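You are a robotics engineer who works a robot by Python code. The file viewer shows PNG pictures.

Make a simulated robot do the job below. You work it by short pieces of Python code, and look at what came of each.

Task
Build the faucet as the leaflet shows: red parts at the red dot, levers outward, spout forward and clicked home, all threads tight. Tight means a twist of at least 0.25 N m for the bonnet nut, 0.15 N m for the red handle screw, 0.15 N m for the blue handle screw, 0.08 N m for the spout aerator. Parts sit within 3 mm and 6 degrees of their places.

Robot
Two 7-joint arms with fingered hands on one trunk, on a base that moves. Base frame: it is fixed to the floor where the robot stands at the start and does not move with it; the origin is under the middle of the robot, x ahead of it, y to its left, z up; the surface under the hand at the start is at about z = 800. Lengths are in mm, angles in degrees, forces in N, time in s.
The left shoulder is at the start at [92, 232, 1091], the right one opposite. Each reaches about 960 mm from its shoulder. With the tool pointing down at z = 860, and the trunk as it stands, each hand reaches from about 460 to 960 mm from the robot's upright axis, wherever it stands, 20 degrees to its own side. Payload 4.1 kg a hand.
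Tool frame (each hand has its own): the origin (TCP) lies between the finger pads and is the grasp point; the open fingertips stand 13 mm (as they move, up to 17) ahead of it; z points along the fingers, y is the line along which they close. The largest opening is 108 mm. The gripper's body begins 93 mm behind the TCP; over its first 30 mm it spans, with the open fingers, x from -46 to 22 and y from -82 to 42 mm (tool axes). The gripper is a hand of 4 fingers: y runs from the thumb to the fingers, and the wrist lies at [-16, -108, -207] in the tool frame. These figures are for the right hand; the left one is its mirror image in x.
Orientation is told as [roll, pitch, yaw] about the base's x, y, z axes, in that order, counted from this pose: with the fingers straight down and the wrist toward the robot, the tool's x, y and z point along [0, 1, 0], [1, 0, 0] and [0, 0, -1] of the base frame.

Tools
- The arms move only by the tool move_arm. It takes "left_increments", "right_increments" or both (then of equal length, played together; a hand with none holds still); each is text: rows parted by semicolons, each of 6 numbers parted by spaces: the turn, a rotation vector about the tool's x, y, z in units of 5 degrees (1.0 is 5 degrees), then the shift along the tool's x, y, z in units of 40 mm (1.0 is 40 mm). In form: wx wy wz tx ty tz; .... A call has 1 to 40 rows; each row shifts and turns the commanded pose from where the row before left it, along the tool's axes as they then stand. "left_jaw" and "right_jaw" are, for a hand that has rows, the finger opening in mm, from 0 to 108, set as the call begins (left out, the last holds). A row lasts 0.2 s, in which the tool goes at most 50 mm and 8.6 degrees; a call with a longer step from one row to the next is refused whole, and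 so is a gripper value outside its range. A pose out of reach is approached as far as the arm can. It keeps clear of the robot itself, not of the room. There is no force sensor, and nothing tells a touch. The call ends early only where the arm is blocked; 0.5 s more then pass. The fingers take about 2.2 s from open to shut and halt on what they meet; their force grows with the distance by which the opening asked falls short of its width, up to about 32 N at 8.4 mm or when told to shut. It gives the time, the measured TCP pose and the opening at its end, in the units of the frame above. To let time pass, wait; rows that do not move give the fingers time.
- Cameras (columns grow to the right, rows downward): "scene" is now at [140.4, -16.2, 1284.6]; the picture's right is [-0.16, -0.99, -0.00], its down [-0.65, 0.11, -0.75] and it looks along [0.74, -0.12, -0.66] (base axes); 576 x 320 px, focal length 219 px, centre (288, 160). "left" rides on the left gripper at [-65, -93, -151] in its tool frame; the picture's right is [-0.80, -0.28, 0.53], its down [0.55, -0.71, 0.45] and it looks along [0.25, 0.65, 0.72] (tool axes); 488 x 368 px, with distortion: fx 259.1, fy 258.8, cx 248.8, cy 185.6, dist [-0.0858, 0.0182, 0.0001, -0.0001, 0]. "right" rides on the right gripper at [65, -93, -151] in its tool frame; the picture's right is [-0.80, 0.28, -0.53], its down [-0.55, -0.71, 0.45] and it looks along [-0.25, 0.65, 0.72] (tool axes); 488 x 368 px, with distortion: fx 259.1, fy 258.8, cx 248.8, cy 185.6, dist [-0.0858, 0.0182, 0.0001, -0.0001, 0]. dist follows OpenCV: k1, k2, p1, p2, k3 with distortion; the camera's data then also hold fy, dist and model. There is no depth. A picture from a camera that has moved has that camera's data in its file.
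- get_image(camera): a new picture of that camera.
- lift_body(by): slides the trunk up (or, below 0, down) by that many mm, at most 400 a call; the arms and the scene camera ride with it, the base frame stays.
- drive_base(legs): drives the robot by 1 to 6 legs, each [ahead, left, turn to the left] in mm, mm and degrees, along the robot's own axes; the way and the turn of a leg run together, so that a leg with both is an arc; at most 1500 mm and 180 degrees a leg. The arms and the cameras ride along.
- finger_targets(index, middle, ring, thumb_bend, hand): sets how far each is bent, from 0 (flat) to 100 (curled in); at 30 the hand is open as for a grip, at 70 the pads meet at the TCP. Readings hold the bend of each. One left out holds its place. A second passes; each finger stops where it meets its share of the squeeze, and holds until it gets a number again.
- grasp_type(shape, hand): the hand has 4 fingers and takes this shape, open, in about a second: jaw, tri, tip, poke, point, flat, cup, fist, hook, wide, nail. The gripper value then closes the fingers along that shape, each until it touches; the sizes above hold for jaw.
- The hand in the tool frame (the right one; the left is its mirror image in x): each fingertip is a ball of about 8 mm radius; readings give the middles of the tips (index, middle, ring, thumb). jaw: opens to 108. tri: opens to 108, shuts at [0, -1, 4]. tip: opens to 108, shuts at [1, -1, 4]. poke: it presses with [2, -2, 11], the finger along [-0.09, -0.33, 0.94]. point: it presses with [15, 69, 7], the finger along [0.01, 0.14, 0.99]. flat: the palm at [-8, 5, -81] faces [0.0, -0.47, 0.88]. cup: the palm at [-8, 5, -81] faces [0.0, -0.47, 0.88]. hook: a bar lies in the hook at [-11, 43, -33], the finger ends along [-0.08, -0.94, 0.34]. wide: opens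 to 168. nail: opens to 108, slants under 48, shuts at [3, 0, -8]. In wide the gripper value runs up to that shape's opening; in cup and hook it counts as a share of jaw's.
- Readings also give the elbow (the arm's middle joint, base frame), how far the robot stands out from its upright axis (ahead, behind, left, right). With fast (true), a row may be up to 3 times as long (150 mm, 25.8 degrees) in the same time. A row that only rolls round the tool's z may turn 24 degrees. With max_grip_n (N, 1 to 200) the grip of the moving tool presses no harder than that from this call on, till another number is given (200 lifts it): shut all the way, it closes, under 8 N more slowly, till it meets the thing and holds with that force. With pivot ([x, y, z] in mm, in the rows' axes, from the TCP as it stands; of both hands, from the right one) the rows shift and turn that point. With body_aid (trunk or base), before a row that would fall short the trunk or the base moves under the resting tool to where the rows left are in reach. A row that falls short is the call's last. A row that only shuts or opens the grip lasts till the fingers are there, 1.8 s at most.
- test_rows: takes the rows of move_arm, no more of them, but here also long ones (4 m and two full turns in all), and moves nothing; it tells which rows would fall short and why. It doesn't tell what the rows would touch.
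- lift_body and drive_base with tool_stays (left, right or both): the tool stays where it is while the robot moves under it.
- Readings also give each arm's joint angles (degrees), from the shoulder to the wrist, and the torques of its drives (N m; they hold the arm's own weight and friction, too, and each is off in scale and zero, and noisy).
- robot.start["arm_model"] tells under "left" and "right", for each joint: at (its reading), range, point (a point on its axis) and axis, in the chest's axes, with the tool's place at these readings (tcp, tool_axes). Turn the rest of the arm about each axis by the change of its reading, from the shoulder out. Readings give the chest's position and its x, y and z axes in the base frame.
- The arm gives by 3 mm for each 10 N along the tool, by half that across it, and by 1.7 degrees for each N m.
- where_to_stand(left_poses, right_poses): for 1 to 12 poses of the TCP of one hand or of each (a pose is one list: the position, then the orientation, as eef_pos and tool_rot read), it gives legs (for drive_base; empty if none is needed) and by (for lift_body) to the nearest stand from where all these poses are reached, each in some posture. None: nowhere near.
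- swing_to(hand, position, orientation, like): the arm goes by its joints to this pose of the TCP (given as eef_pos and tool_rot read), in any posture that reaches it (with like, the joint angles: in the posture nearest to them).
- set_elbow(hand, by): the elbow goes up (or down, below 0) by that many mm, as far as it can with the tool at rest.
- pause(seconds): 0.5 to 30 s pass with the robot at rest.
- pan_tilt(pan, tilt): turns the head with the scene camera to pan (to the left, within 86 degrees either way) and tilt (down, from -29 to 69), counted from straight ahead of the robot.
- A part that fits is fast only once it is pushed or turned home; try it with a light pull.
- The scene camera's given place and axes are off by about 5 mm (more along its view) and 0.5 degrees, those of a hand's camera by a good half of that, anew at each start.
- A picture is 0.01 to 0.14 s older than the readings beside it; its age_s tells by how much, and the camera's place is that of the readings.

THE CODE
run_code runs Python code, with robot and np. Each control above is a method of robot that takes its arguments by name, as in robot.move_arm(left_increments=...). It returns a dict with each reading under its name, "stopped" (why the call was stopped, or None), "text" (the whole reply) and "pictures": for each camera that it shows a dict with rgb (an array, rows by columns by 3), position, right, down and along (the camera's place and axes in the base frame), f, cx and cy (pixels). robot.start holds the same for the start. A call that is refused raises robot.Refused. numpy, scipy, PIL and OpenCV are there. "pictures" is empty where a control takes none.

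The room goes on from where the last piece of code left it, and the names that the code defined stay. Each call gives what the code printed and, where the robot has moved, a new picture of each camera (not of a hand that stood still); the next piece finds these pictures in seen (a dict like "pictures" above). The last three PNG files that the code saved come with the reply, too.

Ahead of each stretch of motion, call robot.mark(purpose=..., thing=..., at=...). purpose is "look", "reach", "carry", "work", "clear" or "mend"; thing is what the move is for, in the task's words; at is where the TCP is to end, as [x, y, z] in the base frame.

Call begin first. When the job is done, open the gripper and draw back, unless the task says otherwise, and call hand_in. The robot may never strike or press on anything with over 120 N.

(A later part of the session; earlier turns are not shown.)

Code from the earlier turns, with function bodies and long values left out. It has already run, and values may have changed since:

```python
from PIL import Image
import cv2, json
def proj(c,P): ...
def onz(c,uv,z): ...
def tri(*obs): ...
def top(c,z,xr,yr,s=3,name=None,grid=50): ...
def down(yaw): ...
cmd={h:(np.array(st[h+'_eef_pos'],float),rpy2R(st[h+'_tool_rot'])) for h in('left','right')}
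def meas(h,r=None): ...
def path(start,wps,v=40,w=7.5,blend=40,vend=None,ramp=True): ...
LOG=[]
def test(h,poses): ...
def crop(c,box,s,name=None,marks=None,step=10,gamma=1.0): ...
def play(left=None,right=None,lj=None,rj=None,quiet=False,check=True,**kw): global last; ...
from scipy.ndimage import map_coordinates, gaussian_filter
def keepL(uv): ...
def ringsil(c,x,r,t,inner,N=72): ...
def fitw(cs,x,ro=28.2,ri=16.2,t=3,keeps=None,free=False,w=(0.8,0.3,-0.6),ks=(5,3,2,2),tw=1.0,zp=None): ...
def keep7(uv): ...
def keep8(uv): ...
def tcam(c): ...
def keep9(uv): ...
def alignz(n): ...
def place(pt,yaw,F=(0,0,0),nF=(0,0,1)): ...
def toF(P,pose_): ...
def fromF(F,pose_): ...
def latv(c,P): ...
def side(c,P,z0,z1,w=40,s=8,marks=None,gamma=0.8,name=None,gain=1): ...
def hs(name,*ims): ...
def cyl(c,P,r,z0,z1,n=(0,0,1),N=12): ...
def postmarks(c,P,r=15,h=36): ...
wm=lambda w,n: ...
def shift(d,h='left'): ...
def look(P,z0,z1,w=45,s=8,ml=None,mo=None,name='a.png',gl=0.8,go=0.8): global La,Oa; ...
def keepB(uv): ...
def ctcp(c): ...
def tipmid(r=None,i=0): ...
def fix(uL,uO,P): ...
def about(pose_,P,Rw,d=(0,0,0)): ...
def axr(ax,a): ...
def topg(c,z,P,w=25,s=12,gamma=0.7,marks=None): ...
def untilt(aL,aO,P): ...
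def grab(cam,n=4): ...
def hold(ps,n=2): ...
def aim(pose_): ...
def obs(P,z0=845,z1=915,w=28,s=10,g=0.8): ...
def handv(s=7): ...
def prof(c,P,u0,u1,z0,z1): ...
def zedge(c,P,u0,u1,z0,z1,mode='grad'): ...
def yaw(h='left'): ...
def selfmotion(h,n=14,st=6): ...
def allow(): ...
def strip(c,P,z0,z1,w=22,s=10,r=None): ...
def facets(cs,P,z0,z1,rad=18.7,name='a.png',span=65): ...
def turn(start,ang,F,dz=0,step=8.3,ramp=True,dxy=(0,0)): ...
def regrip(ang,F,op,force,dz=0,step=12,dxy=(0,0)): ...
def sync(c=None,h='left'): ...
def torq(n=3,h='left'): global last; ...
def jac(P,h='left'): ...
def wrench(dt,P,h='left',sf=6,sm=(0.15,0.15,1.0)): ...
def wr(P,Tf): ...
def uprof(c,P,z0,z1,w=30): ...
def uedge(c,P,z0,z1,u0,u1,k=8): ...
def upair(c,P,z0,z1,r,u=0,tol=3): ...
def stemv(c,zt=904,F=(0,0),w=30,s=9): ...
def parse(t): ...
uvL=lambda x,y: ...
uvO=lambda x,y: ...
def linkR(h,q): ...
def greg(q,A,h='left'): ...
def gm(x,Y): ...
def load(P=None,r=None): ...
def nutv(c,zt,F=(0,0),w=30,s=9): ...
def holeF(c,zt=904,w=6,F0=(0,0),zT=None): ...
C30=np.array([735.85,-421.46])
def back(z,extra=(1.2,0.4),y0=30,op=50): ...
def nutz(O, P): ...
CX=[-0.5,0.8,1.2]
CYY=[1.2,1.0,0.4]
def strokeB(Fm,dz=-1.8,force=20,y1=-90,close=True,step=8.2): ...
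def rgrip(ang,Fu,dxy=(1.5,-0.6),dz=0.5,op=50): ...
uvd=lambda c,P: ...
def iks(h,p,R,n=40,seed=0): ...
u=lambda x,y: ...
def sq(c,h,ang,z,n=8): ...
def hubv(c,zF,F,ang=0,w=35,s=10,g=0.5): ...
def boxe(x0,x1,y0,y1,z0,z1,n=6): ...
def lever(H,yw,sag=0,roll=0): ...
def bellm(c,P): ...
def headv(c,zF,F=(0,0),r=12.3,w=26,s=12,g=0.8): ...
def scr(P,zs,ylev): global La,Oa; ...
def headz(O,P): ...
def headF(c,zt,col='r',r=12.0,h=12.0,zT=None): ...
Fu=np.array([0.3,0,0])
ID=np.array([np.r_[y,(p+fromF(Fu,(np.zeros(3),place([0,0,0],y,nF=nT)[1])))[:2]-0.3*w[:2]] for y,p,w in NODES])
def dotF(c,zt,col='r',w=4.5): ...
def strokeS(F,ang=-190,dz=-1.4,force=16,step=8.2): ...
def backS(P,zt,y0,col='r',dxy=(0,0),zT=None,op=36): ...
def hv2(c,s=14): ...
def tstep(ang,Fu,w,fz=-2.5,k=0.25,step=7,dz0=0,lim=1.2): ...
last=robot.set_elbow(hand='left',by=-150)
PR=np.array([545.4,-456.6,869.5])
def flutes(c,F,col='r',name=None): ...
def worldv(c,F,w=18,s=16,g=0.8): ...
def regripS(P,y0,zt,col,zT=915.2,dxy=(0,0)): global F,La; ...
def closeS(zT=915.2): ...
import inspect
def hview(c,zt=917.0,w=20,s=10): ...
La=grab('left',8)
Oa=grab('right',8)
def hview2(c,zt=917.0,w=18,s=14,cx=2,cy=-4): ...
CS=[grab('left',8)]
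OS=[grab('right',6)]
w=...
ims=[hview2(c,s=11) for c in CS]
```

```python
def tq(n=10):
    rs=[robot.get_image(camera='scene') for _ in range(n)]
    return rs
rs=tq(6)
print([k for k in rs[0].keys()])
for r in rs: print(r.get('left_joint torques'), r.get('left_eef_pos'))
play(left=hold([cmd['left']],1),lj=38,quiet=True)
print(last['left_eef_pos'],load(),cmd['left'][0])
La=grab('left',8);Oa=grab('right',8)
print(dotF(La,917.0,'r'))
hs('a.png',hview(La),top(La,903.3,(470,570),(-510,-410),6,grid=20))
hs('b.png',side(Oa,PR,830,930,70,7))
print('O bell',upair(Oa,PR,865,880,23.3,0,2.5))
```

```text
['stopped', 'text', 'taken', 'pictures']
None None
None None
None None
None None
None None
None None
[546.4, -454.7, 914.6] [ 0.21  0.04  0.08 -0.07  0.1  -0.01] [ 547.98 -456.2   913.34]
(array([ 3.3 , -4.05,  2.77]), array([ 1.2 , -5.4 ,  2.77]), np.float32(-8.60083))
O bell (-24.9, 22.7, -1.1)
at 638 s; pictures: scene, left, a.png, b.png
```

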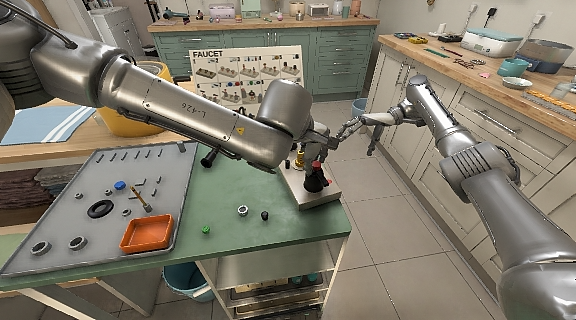

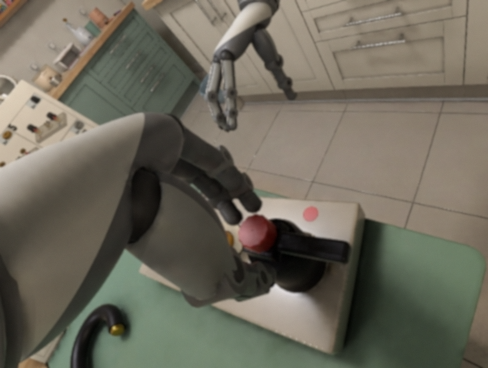

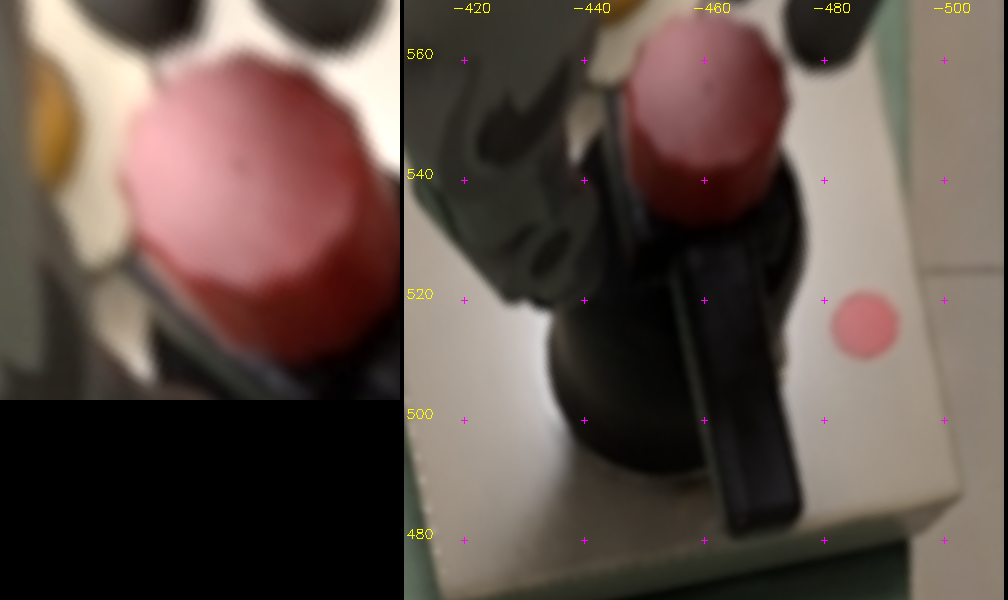

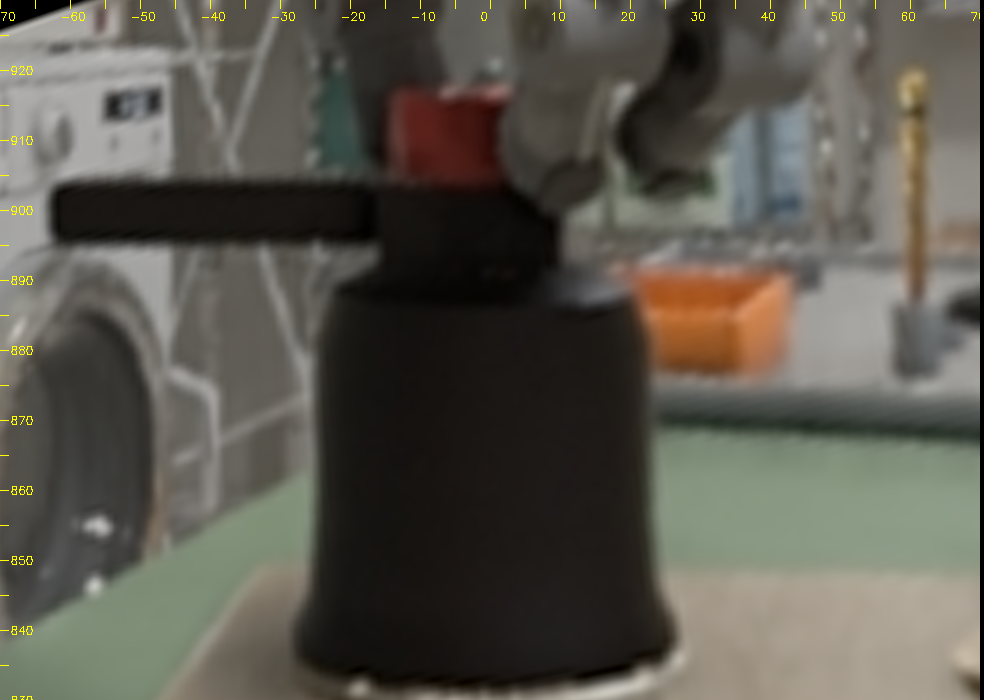

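```python
S=grab('scene',8)
hs('a.png',crop(S,(90,160,170,220),9),top(S,826,(600,700),(30,130),5,grid=20))
print([ (i,l[:150]) for i,l in enumerate(LOG[-3:])])
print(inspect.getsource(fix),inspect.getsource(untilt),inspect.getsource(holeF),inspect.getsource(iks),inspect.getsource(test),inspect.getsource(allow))
print(C30,CX,CYY,ID)
```

```text
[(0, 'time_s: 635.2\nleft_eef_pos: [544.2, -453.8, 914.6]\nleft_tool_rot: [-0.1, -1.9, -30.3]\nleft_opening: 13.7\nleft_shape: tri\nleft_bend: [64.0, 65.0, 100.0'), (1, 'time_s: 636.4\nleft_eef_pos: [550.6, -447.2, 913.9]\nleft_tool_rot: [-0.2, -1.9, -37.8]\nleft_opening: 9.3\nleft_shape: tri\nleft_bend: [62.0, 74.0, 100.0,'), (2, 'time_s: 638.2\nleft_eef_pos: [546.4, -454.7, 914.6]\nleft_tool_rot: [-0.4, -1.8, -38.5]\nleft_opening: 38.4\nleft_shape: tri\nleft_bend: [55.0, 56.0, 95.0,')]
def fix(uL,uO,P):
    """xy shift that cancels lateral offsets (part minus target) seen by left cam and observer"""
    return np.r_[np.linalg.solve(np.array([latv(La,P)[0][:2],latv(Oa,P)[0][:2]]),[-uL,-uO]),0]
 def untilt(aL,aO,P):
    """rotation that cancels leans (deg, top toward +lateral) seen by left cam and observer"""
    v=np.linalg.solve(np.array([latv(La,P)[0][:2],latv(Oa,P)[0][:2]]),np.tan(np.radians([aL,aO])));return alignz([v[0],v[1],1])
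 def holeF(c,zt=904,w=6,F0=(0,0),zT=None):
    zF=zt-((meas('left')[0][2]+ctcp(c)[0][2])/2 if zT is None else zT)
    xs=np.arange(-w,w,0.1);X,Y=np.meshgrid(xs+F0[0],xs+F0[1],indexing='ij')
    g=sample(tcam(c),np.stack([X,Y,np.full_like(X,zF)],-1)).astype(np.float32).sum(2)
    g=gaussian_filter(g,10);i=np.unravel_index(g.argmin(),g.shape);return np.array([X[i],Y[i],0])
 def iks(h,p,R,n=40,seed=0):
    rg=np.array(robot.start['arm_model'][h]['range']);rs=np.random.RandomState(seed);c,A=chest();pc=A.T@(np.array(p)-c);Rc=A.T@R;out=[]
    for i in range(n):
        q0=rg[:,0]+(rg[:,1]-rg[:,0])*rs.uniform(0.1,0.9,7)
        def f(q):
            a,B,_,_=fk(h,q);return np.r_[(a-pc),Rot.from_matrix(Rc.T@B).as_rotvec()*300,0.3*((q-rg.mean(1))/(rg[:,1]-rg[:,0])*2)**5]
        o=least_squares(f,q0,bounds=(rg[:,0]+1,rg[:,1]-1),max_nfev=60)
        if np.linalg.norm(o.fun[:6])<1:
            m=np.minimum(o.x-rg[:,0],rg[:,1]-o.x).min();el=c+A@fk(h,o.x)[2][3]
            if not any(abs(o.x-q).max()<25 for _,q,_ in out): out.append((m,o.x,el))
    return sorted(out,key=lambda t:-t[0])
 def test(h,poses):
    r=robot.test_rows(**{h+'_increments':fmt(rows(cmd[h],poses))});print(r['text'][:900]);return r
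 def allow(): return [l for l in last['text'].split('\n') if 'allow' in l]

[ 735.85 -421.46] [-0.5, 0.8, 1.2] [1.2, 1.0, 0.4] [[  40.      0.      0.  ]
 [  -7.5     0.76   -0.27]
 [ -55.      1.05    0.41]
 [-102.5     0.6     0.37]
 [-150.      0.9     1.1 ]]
at 638 s; pictures: a.png
```

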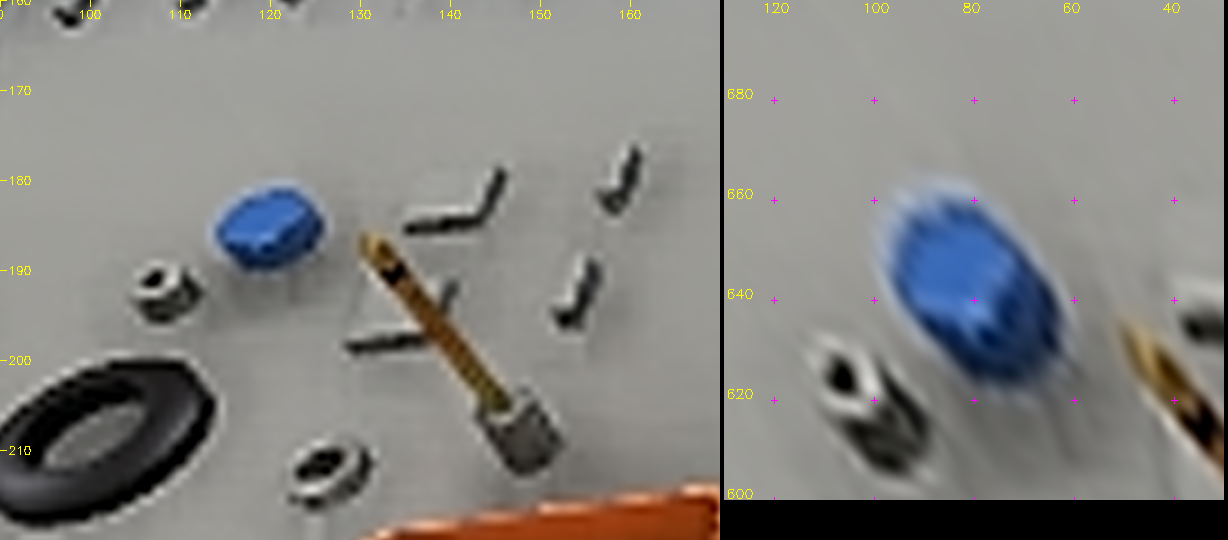

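```python
robot.mark(purpose='reach',thing='blue handle screw',at=[649,83,823])
sync(La)
p0=cmd['left'][0]
wps=[(p0+[0,0,45],cmd['left'][1]),((600,-330,975),down(-30)),((650,20,960),down(-8)),((649,83,915),down(-5)),((649,83,862),down(-5))]
r=play(left=hold(path(cmd['left'],wps,v=46,blend=45),1),lj=38)
La=grab('left',8);print(r['left_elbow'])
hs('a.png',crop(La,(220,180,380,340),5))
S=grab('scene',4)
```

```text
left t 642.6 pos [652.6  83.2 856.7] rot [-0.3, 0.3, -5.7] err [ 3.6  0.2 -5.3] [-0.27  0.33 -0.7 ] open 38.6 q [  92   86 -110  115   59  -36   63] 
[257.8, 260.9, 1187.6]
at 643 s; pictures: scene, left, a.png
```

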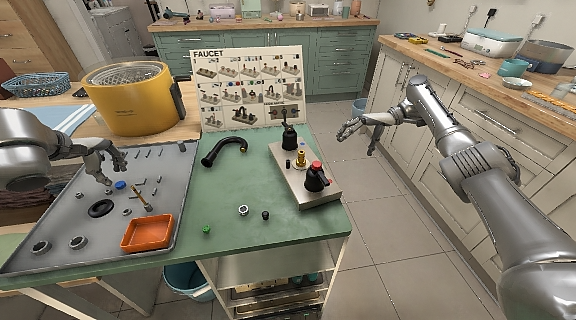

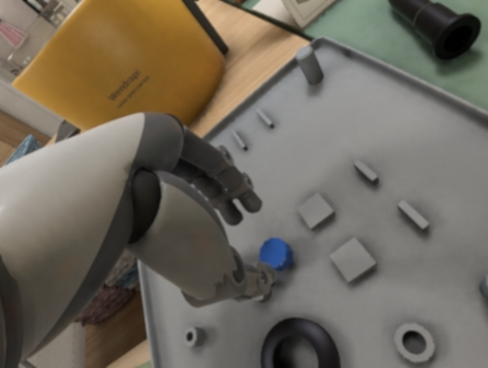

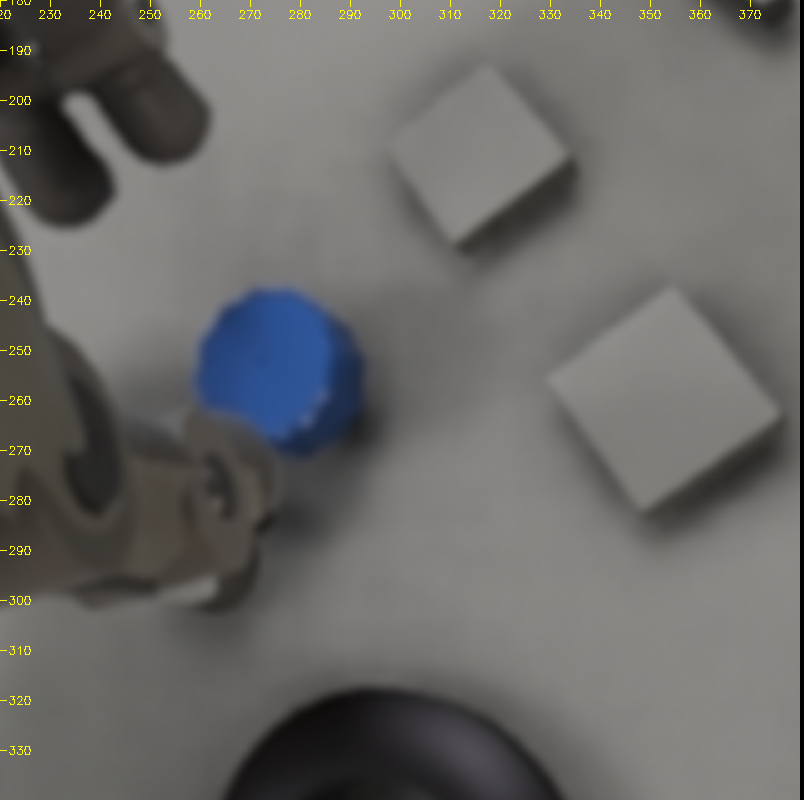

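```python
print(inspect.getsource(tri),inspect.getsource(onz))
for z in (824,826,828,830): print(z,onz(La,(272.3,252.3),z),toF(onz(La,(272.3,252.3),z),ctcp(La)),onz(S,(119.8,184.4),z))
print(ctcp(La)[0])
hs('a.png',top(La,827,(625,675),(58,108),10,grid=10),crop(S,(105,170,135,200),16))
```

```text
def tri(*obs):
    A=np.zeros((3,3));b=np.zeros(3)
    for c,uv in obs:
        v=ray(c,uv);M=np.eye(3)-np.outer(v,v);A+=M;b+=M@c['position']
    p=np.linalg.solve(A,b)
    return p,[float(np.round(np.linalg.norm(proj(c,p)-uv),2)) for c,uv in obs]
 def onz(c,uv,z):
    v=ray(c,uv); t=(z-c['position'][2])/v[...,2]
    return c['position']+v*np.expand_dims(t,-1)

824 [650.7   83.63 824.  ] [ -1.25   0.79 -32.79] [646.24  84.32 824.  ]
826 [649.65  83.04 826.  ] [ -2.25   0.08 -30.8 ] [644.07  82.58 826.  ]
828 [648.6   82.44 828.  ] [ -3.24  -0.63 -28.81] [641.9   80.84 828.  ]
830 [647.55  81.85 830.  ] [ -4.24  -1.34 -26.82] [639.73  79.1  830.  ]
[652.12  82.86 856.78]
at 643 s; pictures: a.png
```

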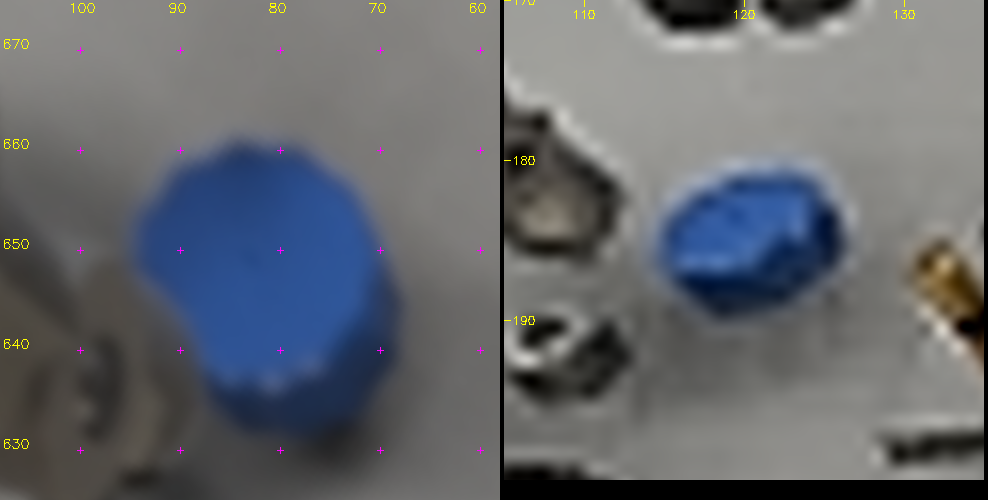

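```python
r=play(left=hold(path(cmd['left'],[shift((-2.5,-0.5,-32))],v=14),1),lj=36)
L1=La;La=grab('left',8)
print(dotF(La,827.3,'b'),ctcp(La)[0])
hs('a.png',hview(La,827.3),crop(La,(220,190,320,290),6))
```

```text
left t 643.9 pos [649.3  81.7 824.9] rot [-0.4, 0.3, -5.9] err [ 2.8 -0.8 -5.1] [-0.37  0.34 -0.9 ] open 36.2 q [  89   85 -112  115   52  -34   68] 
(array([-0.33,  2.57,  2.56]), array([-0.33,  1.97,  2.56]), np.float32(-8.414154)) [649.91  81.28 824.58]
at 644 s; pictures: scene, left, a.png
```

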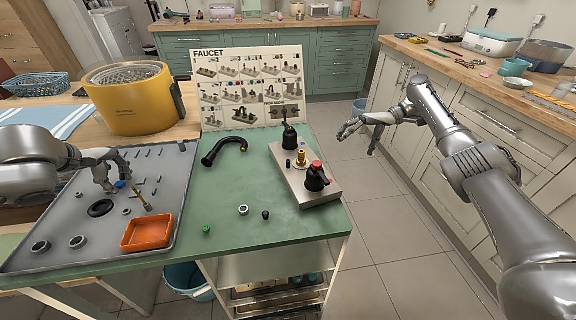

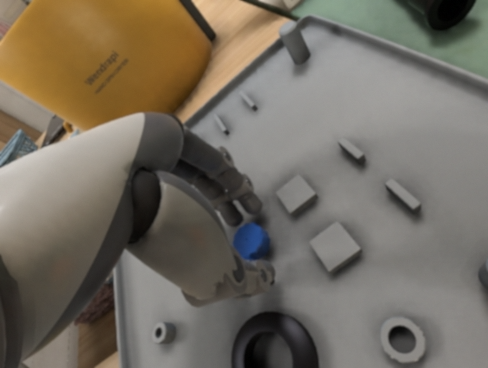

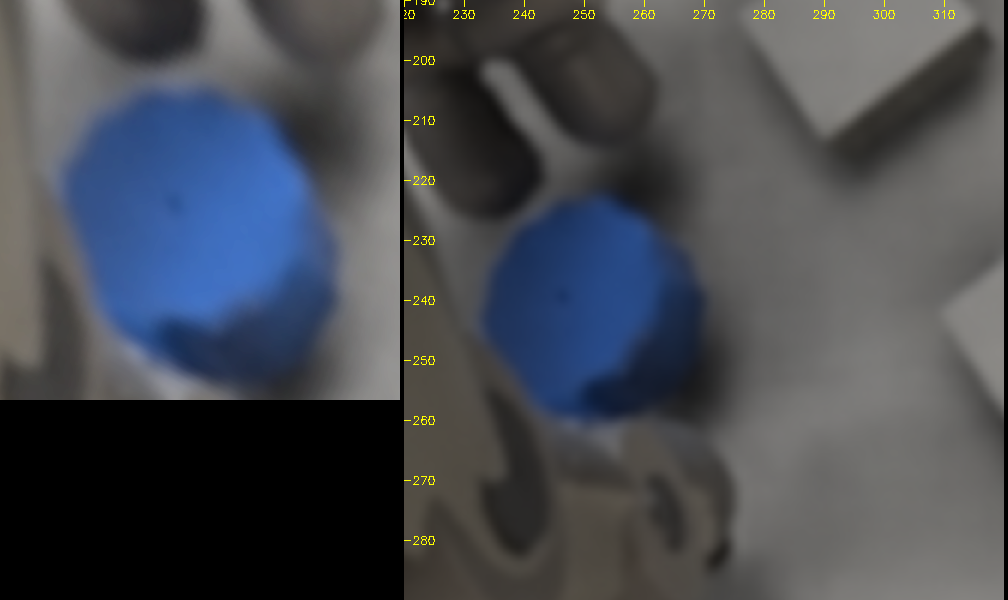

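```python
r=play(left=hold([shift((-0.3,2.0,-1.2))],1),lj=0,max_grip_n=6)
print(r['left_opening'],r['left_fingertips'],load())
r=play(left=hold(path(cmd['left'],[shift((0,0,22))],v=10),1),lj=0,max_grip_n=10)
La=grab('left',8);print(r['left_opening'],r['left_fingertips'])
zt=ctcp(La)[0][2]+3.7
print(dotF(La,zt,'b'))
hs('a.png',hview(La,zt),crop(La,(220,190,320,290),6))
```

```text
left t 644.8 pos [650.6  83.6 823.8] rot [-0.4, 0.3, -5.9] err [ 4.4 -0.9 -5. ] [-0.37  0.34 -0.9 ] open 19.4 q [  89   85 -112  115   52  -34   68] 
19.4 [[-9.8, 15.8, 5.1], [9.2, 18.5, 4.8], [26.9, -8.0, -59.4], [1.6, -20.6, 3.4]] [-2.39  0.53  1.14 -0.05  0.02 -0.01]
left t 646.5 pos [652.4  82.  845.1] rot [-0.4, 0.3, -5.9] err [ 6.2 -2.5 -5.7] [-0.37  0.34 -0.9 ] open 19.1 q [  92   86 -111  116   56  -35   65] 
19.1 [[-9.4, 15.9, 3.5], [9.1, 17.0, 4.2], [26.5, -4.1, -70.9], [-0.7, -16.9, 2.8]]
(array([0.7 , 0.58, 3.87]), array([ 2.05, -0.62,  3.87]), np.float32(-8.464569))
at 646 s; pictures: scene, left, a.png
```

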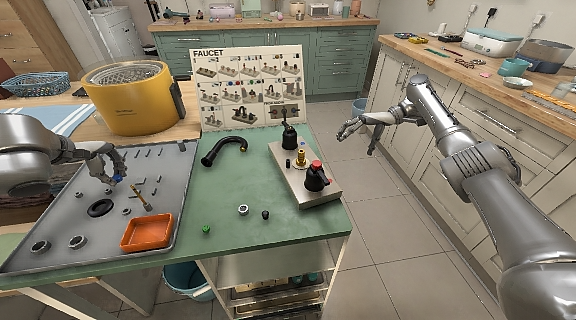

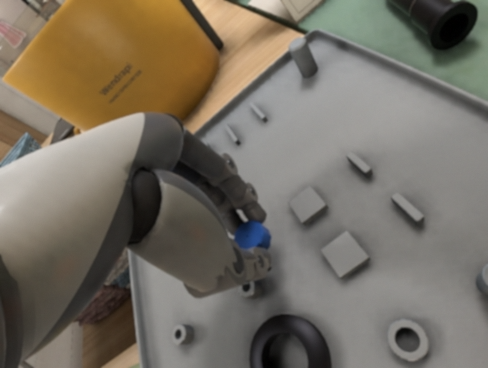

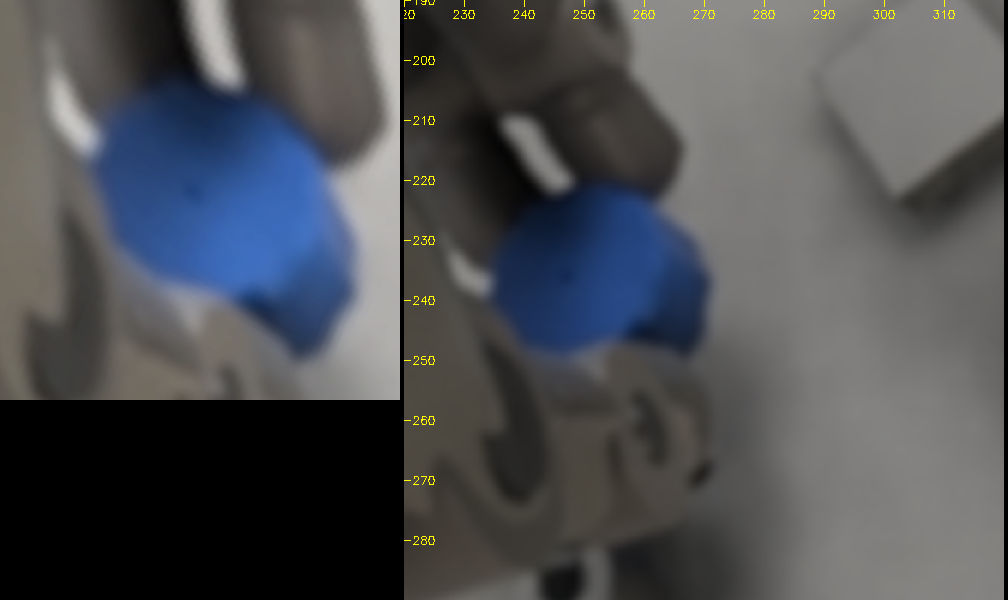

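```python
robot.mark(purpose='carry',thing='blue handle screw',at=[732,-421,917])
sync(La)
p0=cmd['left'][0];PB=np.array([732.5,-420.8,0.])
wps=[((660,70,945),down(-5)),((728,-390,965),down(-30)),((732.5,-420.8,940),down(-30))]
r=play(left=hold(path(cmd['left'],wps,v=46,blend=45),1))
print(r['left_elbow'])
La=grab('left',8);Oa=grab('right',8)
print('O bell',upair(Oa,PB,865,880,23.3,0,3))
hs('a.png',side(La,PB,830,950,40,6,None,0.6),side(Oa,PB,870,950,40,9,None,0.8))
hs('b.png',top(La,904,(690,800),(-470,-370),6,grid=20))
```

```text
left t 651.1 pos [ 728.2 -419.7  941.2] rot [-0.2, 0.1, -30.4] err [-4.3  1.1  1.2] [-0.12  0.19 -0.4 ] open 19.8 q [108  29 -98  85  80 -46  59] 
[456.8, -63.3, 1213.5]
O bell (-24.6, 23.0, -0.8)
at 651 s; pictures: scene, left, a.png, b.png
```

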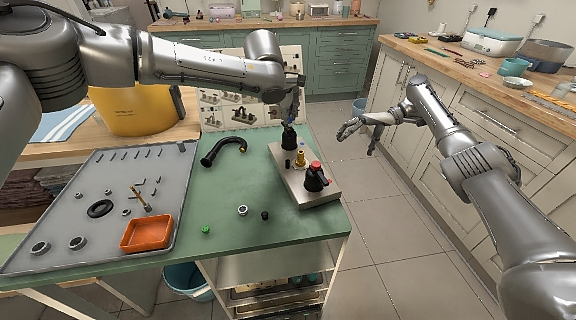

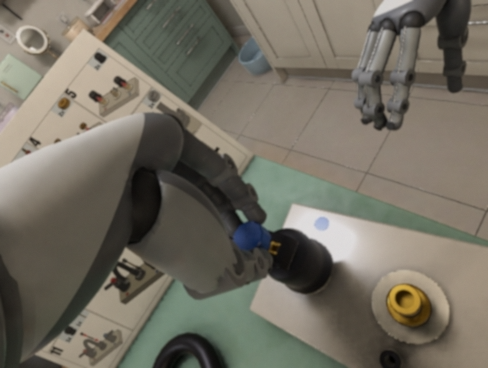

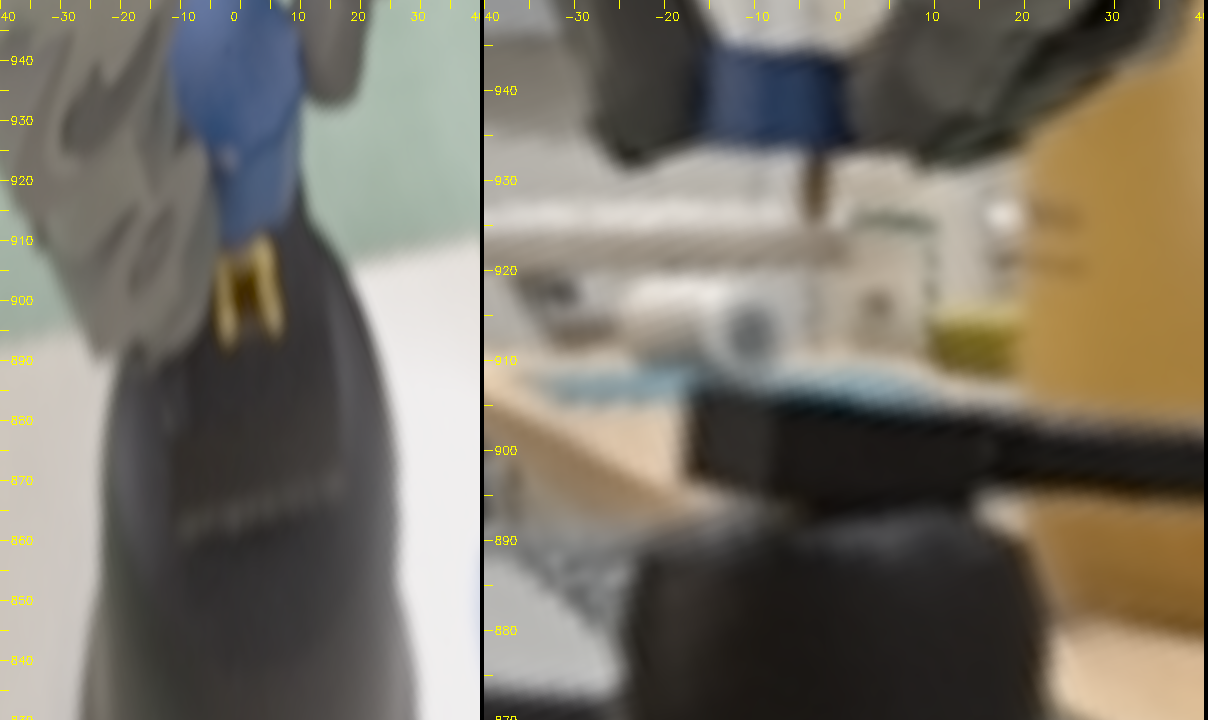

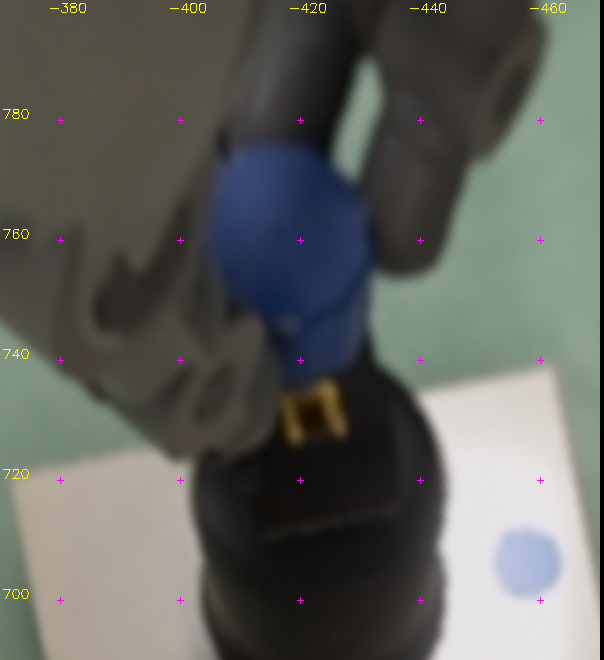

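```python
def headu(c,P,col='b',dz=3.7):
    T=ctcp(c);F,F0,q=dotF(c,(meas('left')[0][2]+T[0][2])/2+dz,col);W=fromF(F,T);e,d=latv(c,P)
    return (W-np.r_[P[:2],W[2]])@e,W,F
u,W,F=headu(La,PB);print(u,W,F,latv(La,PB)[0])
hu=(np.array([731.3,-422.2,0])-PB)@latv(La,PB)[0];print(hu)
d=fix(u-hu,-2.5,PB);print(d)
r=play(left=hold(path(cmd['left'],[shift(d*0.75+[0,0,-17])],v=9),1))
La=grab('left',8);Oa=grab('right',8)
print(headu(La,PB))
hs('a.png',side(La,PB,830,950,40,6,None,0.6),side(Oa,PB,885,935,25,14,None,0.7))
```

```text
-2.032776169613771 [ 729.56 -418.94  945.12] [0.63 1.21 3.7 ] [ 0.06 -1.    0.  ]
1.3255371091905876
[ 1.79 -3.26  0.  ]
left t 652.6 pos [ 728.5 -421.9  925.3] rot [-0.2, 0.1, -30.4] err [-5.34  1.34  2.3 ] [-0.12  0.19 -0.4 ] open 19.2 q [107  28 -99  85  78 -45  61] 
(np.float64(0.3133465794623099), array([ 728.5 , -421.44,  929.57]), array([0.56, 0.97, 3.7 ]))
at 653 s; pictures: scene, left, a.png
```

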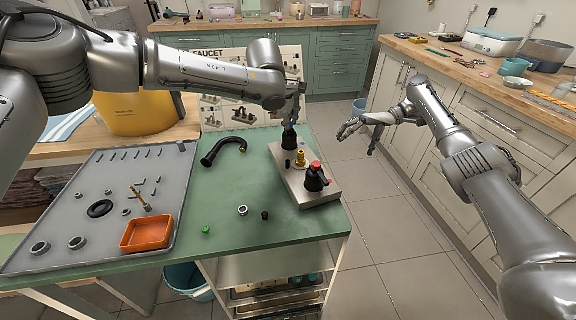

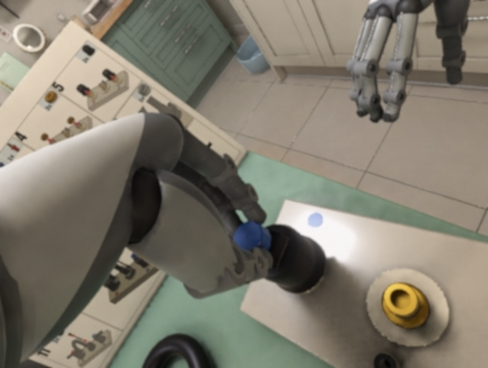

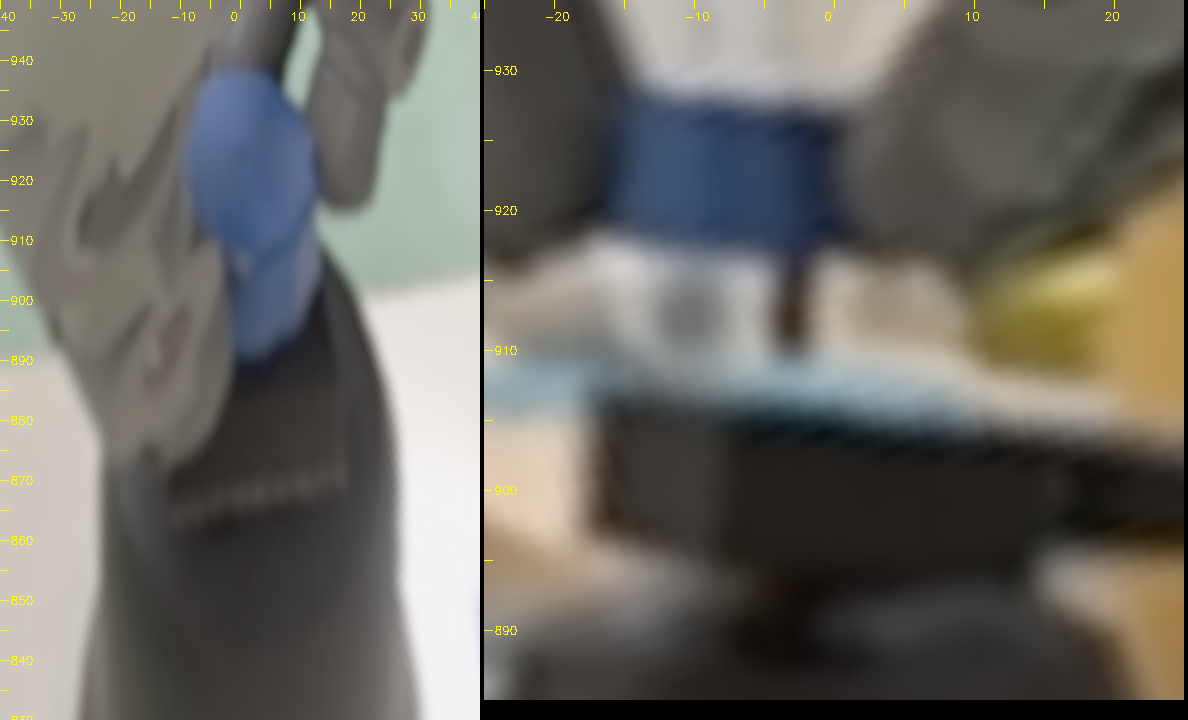

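```python
d=fix(-1.2,-2.0,PB);print(d)
r=play(left=hold([shift(d+[0,0,-2.3])],1))
La=grab('left',8);Oa=grab('right',8)
print(headu(La,PB),load())
hs('a.png',side(La,PB,830,950,40,6,None,0.6),side(Oa,PB,885,935,25,14,None,0.7))
```

```text
[ 1.8  -1.06  0.  ]
left t 653.5 pos [ 730.4 -424.1  924.9] rot [-0.2, 0.1, -30.4] err [-5.24  0.2   4.2 ] [-0.12  0.19 -0.4 ] open 19.7 q [107  28 -99  85  78 -45  61] 
(np.float64(1.64691598792083), array([ 731.63, -422.53,  926.15]), array([0.72, 1.07, 3.7 ])) [ 0.79 -0.05 -0.42 -0.03  0.05  0.05]
at 654 s; pictures: scene, a.png
```

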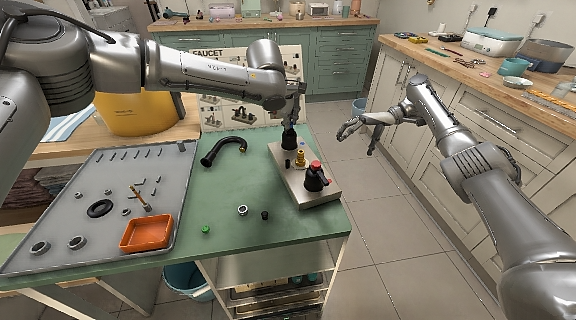

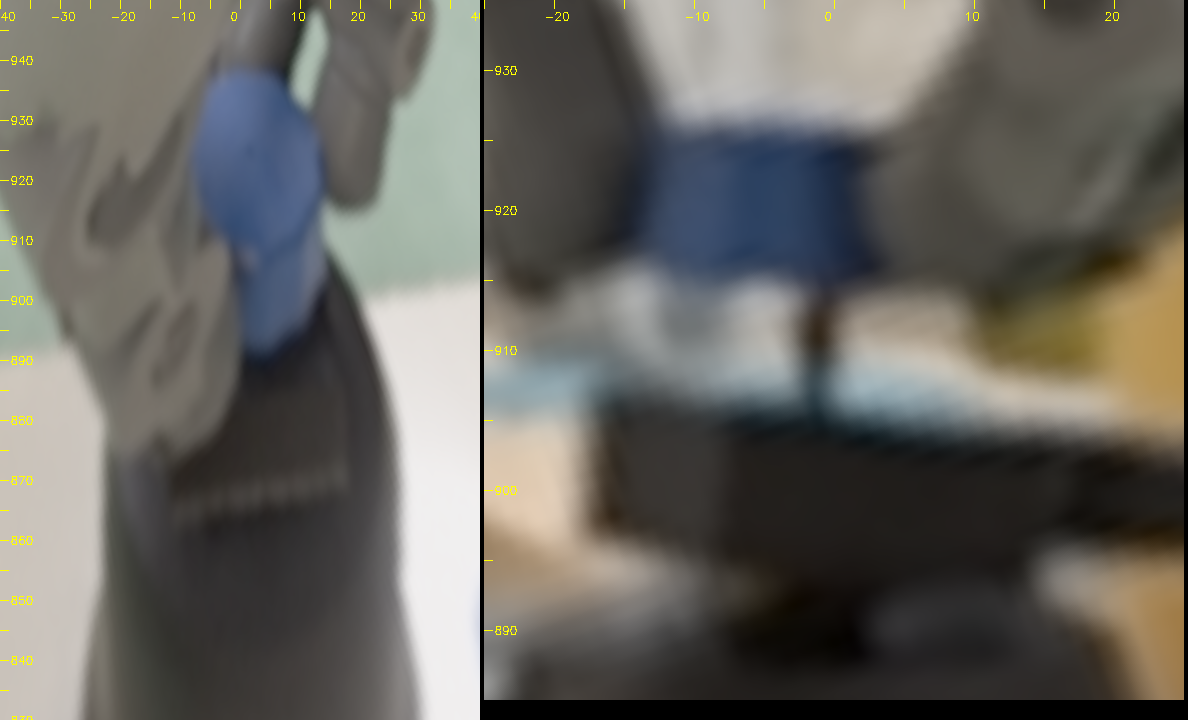

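```python
r=play(left=hold(path(cmd['left'],[shift((0,0,-5.5))],v=3,ramp=False),1))
La=grab('left',8);Oa=grab('right',8)
print(headu(La,PB),load())
hs('a.png',side(La,PB,830,950,40,6,None,0.6),side(Oa,PB,885,935,25,14,None,0.7))
```

```text
left t 654.6 pos [ 728.9 -421.9  919.3] rot [-0.2, 0.1, -30.4] err [-6.74  2.4   4.1 ] [-0.12  0.19 -0.4 ] open 17.9 q [ 106   27 -100   85   78  -44   61] 
(np.float64(2.071641170511081), array([ 729.19, -423.19,  922.06]), array([0.59, 0.59, 3.7 ])) [ 2.89 -0.44 -0.03  0.11  0.1  -0.  ]
at 655 s; pictures: scene, left, a.png
```

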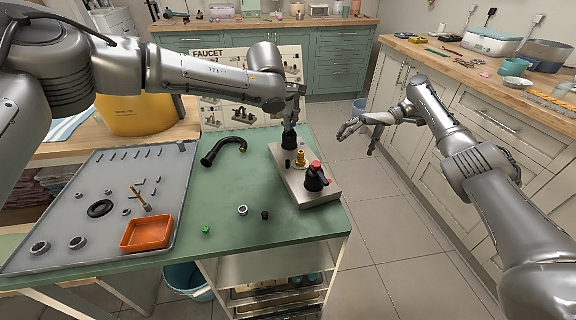

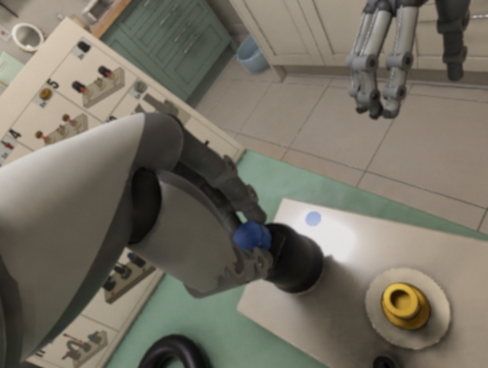

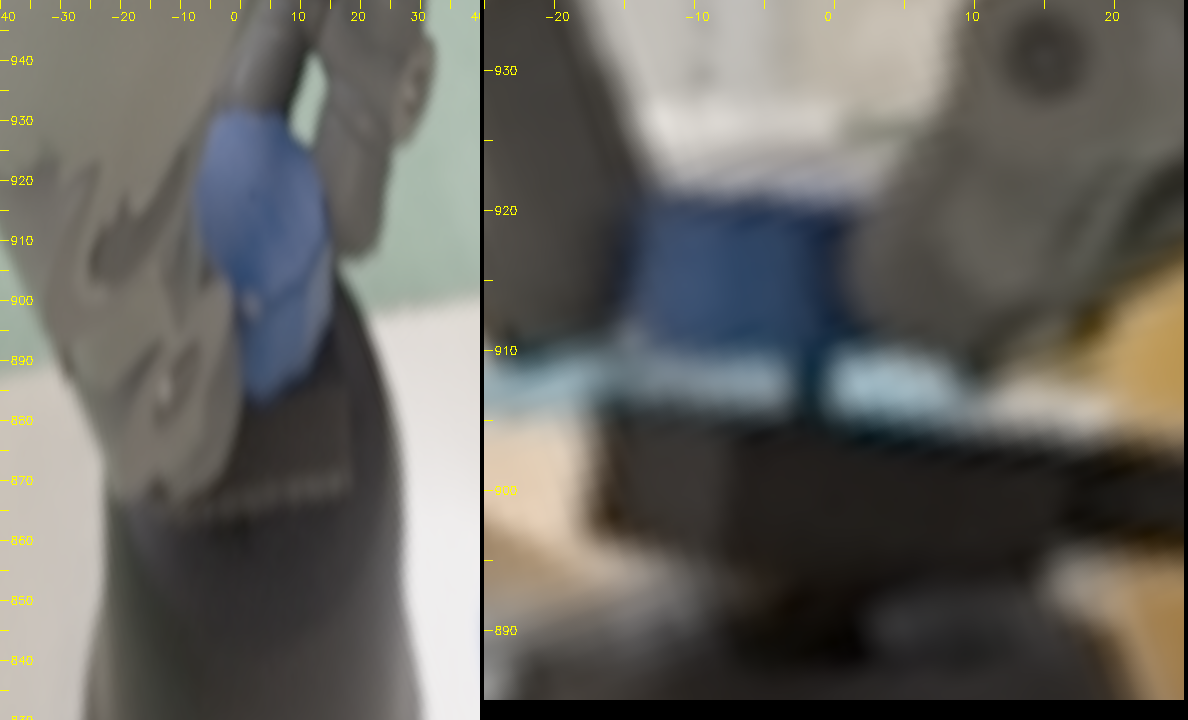

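```python
r=play(left=hold([shift((-0.3,0,-2.4))],1));w=load();print(w)
robot.mark(purpose='work',thing='blue handle screw',at=[731.5,-422.3,916])
Oa=grab('right',8);O0=Oa
Fu=np.array([0.5,0.5,0])
d=np.clip(-0.2*w[:2],-0.8,0.8)
r=play(left=hold(turn(cmd['left'],-62,Fu,dz=-0.6 if w[2]>-1.5 else 0,dxy=d),1));print(load(),r['left_fingertips'],r['left_elbow'])
La=grab('left',8);Oa=grab('right',8)
hs('a.png',side(O0,PB,885,935,25,14,None,0.7),side(Oa,PB,885,935,25,14,None,0.7))
```

```text
left t 655.5 pos [ 728.2 -422.2  917.2] rot [-0.3, 0.0, -30.3] err [-7.14  2.1   4.4 ] [-0.26  0.15 -0.3 ] open 18.0 q [ 106   27 -100   85   77  -44   62] 
[ 3.25 -1.69 -2.78 -0.04  0.08 -0.03]
left t 658.0 pos [ 728.8 -421.6  917.3] rot [-0.5, -0.4, -92.5] err [-6.09  1.66  4.5 ] [-0.38  0.52 -0.5 ] open 17.6 q [ 94  18 -69  52 116 -67 -44] 
[ 2.81 -3.78 -2.11  0.15 -0.04  0.01] [[-9.4, 13.7, 4.2], [9.8, 14.7, 2.9], [26.5, -4.1, -70.9], [0.7, -17.8, 3.0]] [473.7, -106.1, 1119.6]
at 658 s; pictures: scene, left, a.png
```

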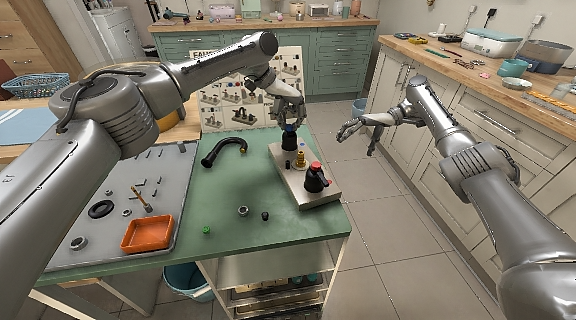

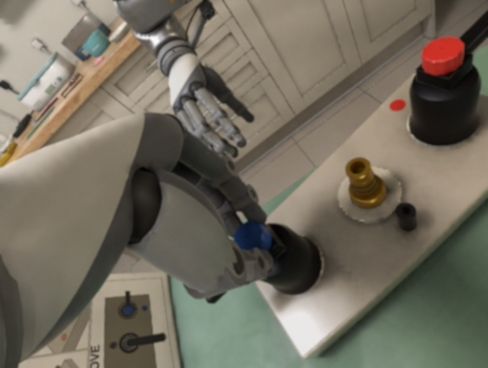

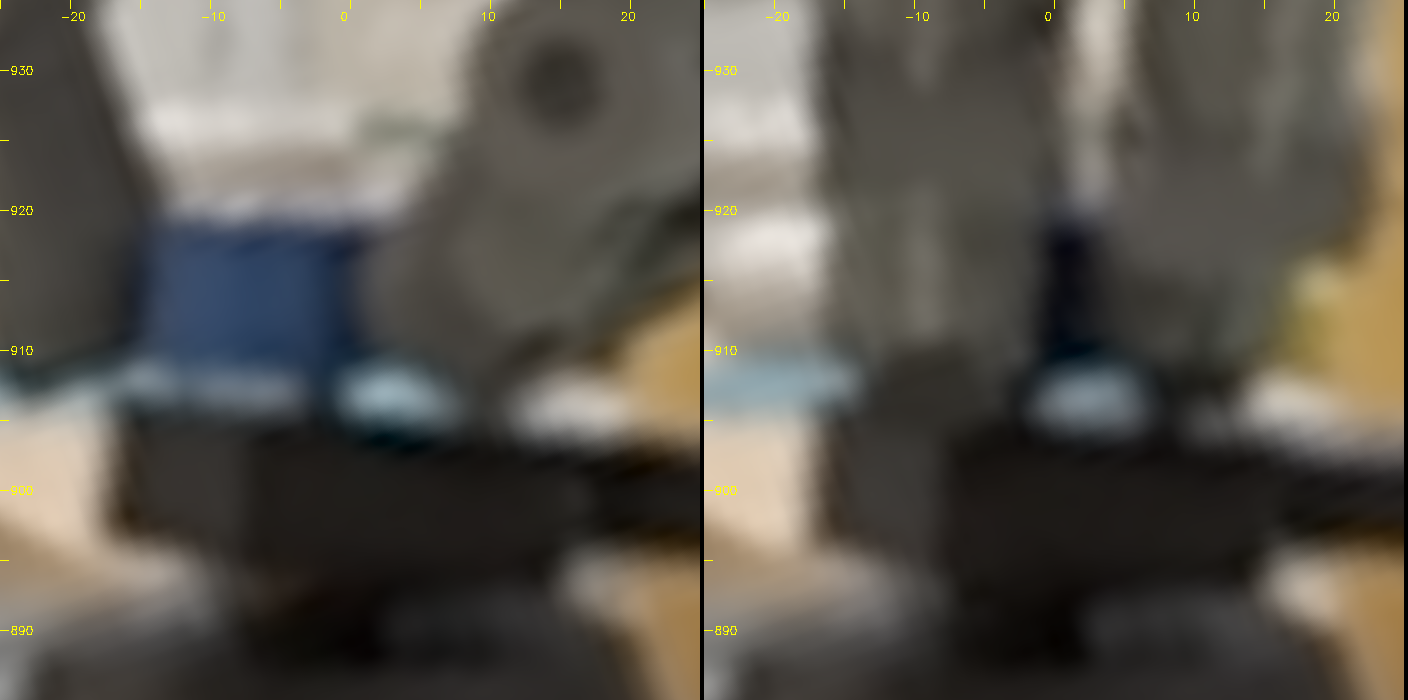

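```python
c,F=backS(PB,919.3,50,'b',dxy=(-0.7,0.9),op=35)
La=c;Oa=grab('right',8);print(load())
hs('a.png',hview(La,919.3),side(Oa,PB,885,935,25,10,None,0.7))
```

```text
left t 662.3 pos [ 730.5 -423.2  914.7] rot [0.2, 0.7, 49.8] err [-4.24  0.39  1.9 ] [-0.41  0.6  -0.2 ] open 33.4 q [ 113    4 -106   57   95  -87  121] 
head F [ 0.96 -0.37  4.67] [ 1.26 -1.12  4.67] -11.727539 [431.6, -227.2, 1188.4]
[-0.17 -0.45 -0.48  0.08 -0.03  0.04]
at 662 s; pictures: scene, left, a.png
```

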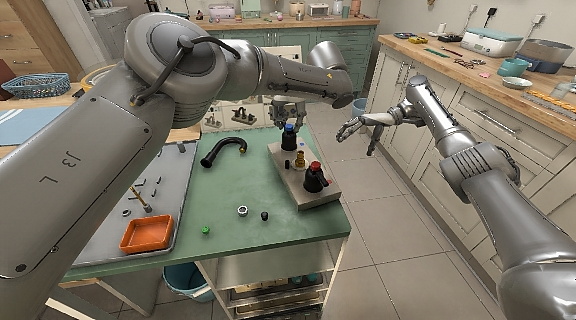

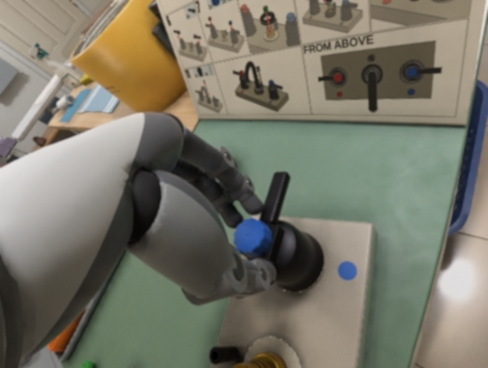

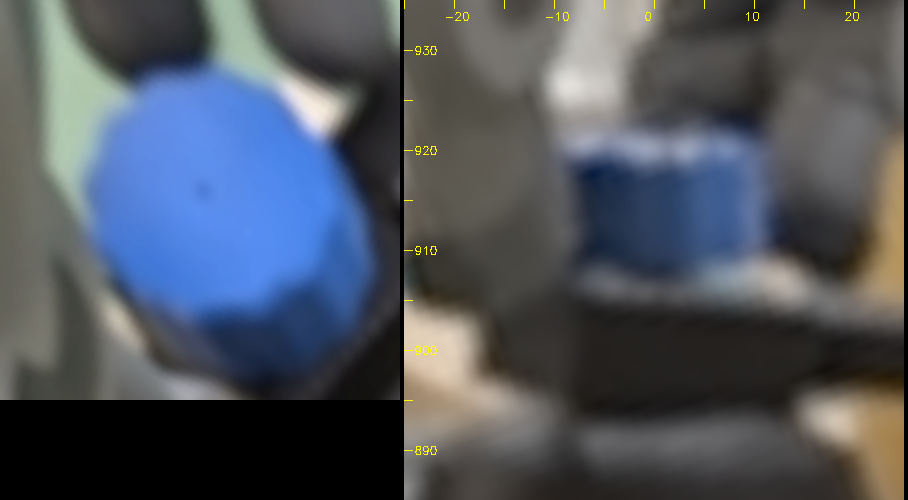

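```python
Fu=np.array([0.5,0.0,0])
r=play(left=hold([shift((0,0,1.6))],1),lj=0,max_grip_n=12);play(left=[cmd['left']],quiet=True);w=load();print('grip',w,last['left_opening'],last['left_eef_pos'])
KP=[(yaw(),cmd['left'][0].copy())]
for ang,dz in((-72,-2.6),(-73,-0.3)):
    d=np.clip(-0.2*w[:2],-1,1);dz+=float(np.clip(0.2*(-2-w[2]),-0.7,0.7))
    r=play(left=hold(turn(cmd['left'],ang,Fu,dz=dz,dxy=d),1));w=load();print(w,r['left_fingertips'])
    KP.append((yaw(),cmd['left'][0].copy()))
La=grab('left',8);Oa=grab('right',8);print(KP)
hs('a.png',hview(La,919),side(Oa,PB,885,935,25,10,None,0.7))
```

```text
left t 663.2 pos [ 731.4 -421.4  918.1] rot [0.3, 0.5, 49.5] err [-3.34  2.19  3.7 ] [-0.19  0.55 -0.5 ] open 16.0 q [ 113    3 -106   56   95  -87  120] 
grip [-0.25 -0.54  1.6   0.02  0.   -0.03] 15.9 [729.8, -424.0, 916.3]
left t 666.6 pos [ 731.  -421.2  916. ] rot [-0.5, 0.0, -22.6] err [-3.65  1.71  4.9 ] [-0.46  0.19 -0.6 ] open 16.5 q [ 110   26 -105   86   76  -45   73] 
[ 0.7  -0.47 -4.35 -0.11  0.07 -0.15] [[-10.4, 15.6, 4.9], [8.8, 16.5, 3.9], [26.8, -5.8, -70.6], [0.2, -17.3, 3.8]]
left t 669.3 pos [ 730.5 -421.   916.6] rot [-0.1, -0.6, -95.4] err [-4.51  1.5   5.33] [-0.59  0.15 -0.4 ] open 16.7 q [ 94  18 -68  50 117 -70 -48] 
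[-2.27 -0.52 -1.62 -0.08  0.01 -0.09] [[-9.1, 15.2, 3.7], [8.8, 16.5, 3.9], [26.8, -5.8, -70.6], [-0.6, -17.9, 3.2]]
[(np.float64(50.0), array([ 734.74, -423.59,  914.4 ])), (np.float64(-22.000000000000007), array([ 734.65, -422.91,  911.1 ])), (np.float64(-95.0), array([ 735.01, -422.5 ,  911.27]))]
at 669 s; pictures: scene, left, a.png
```

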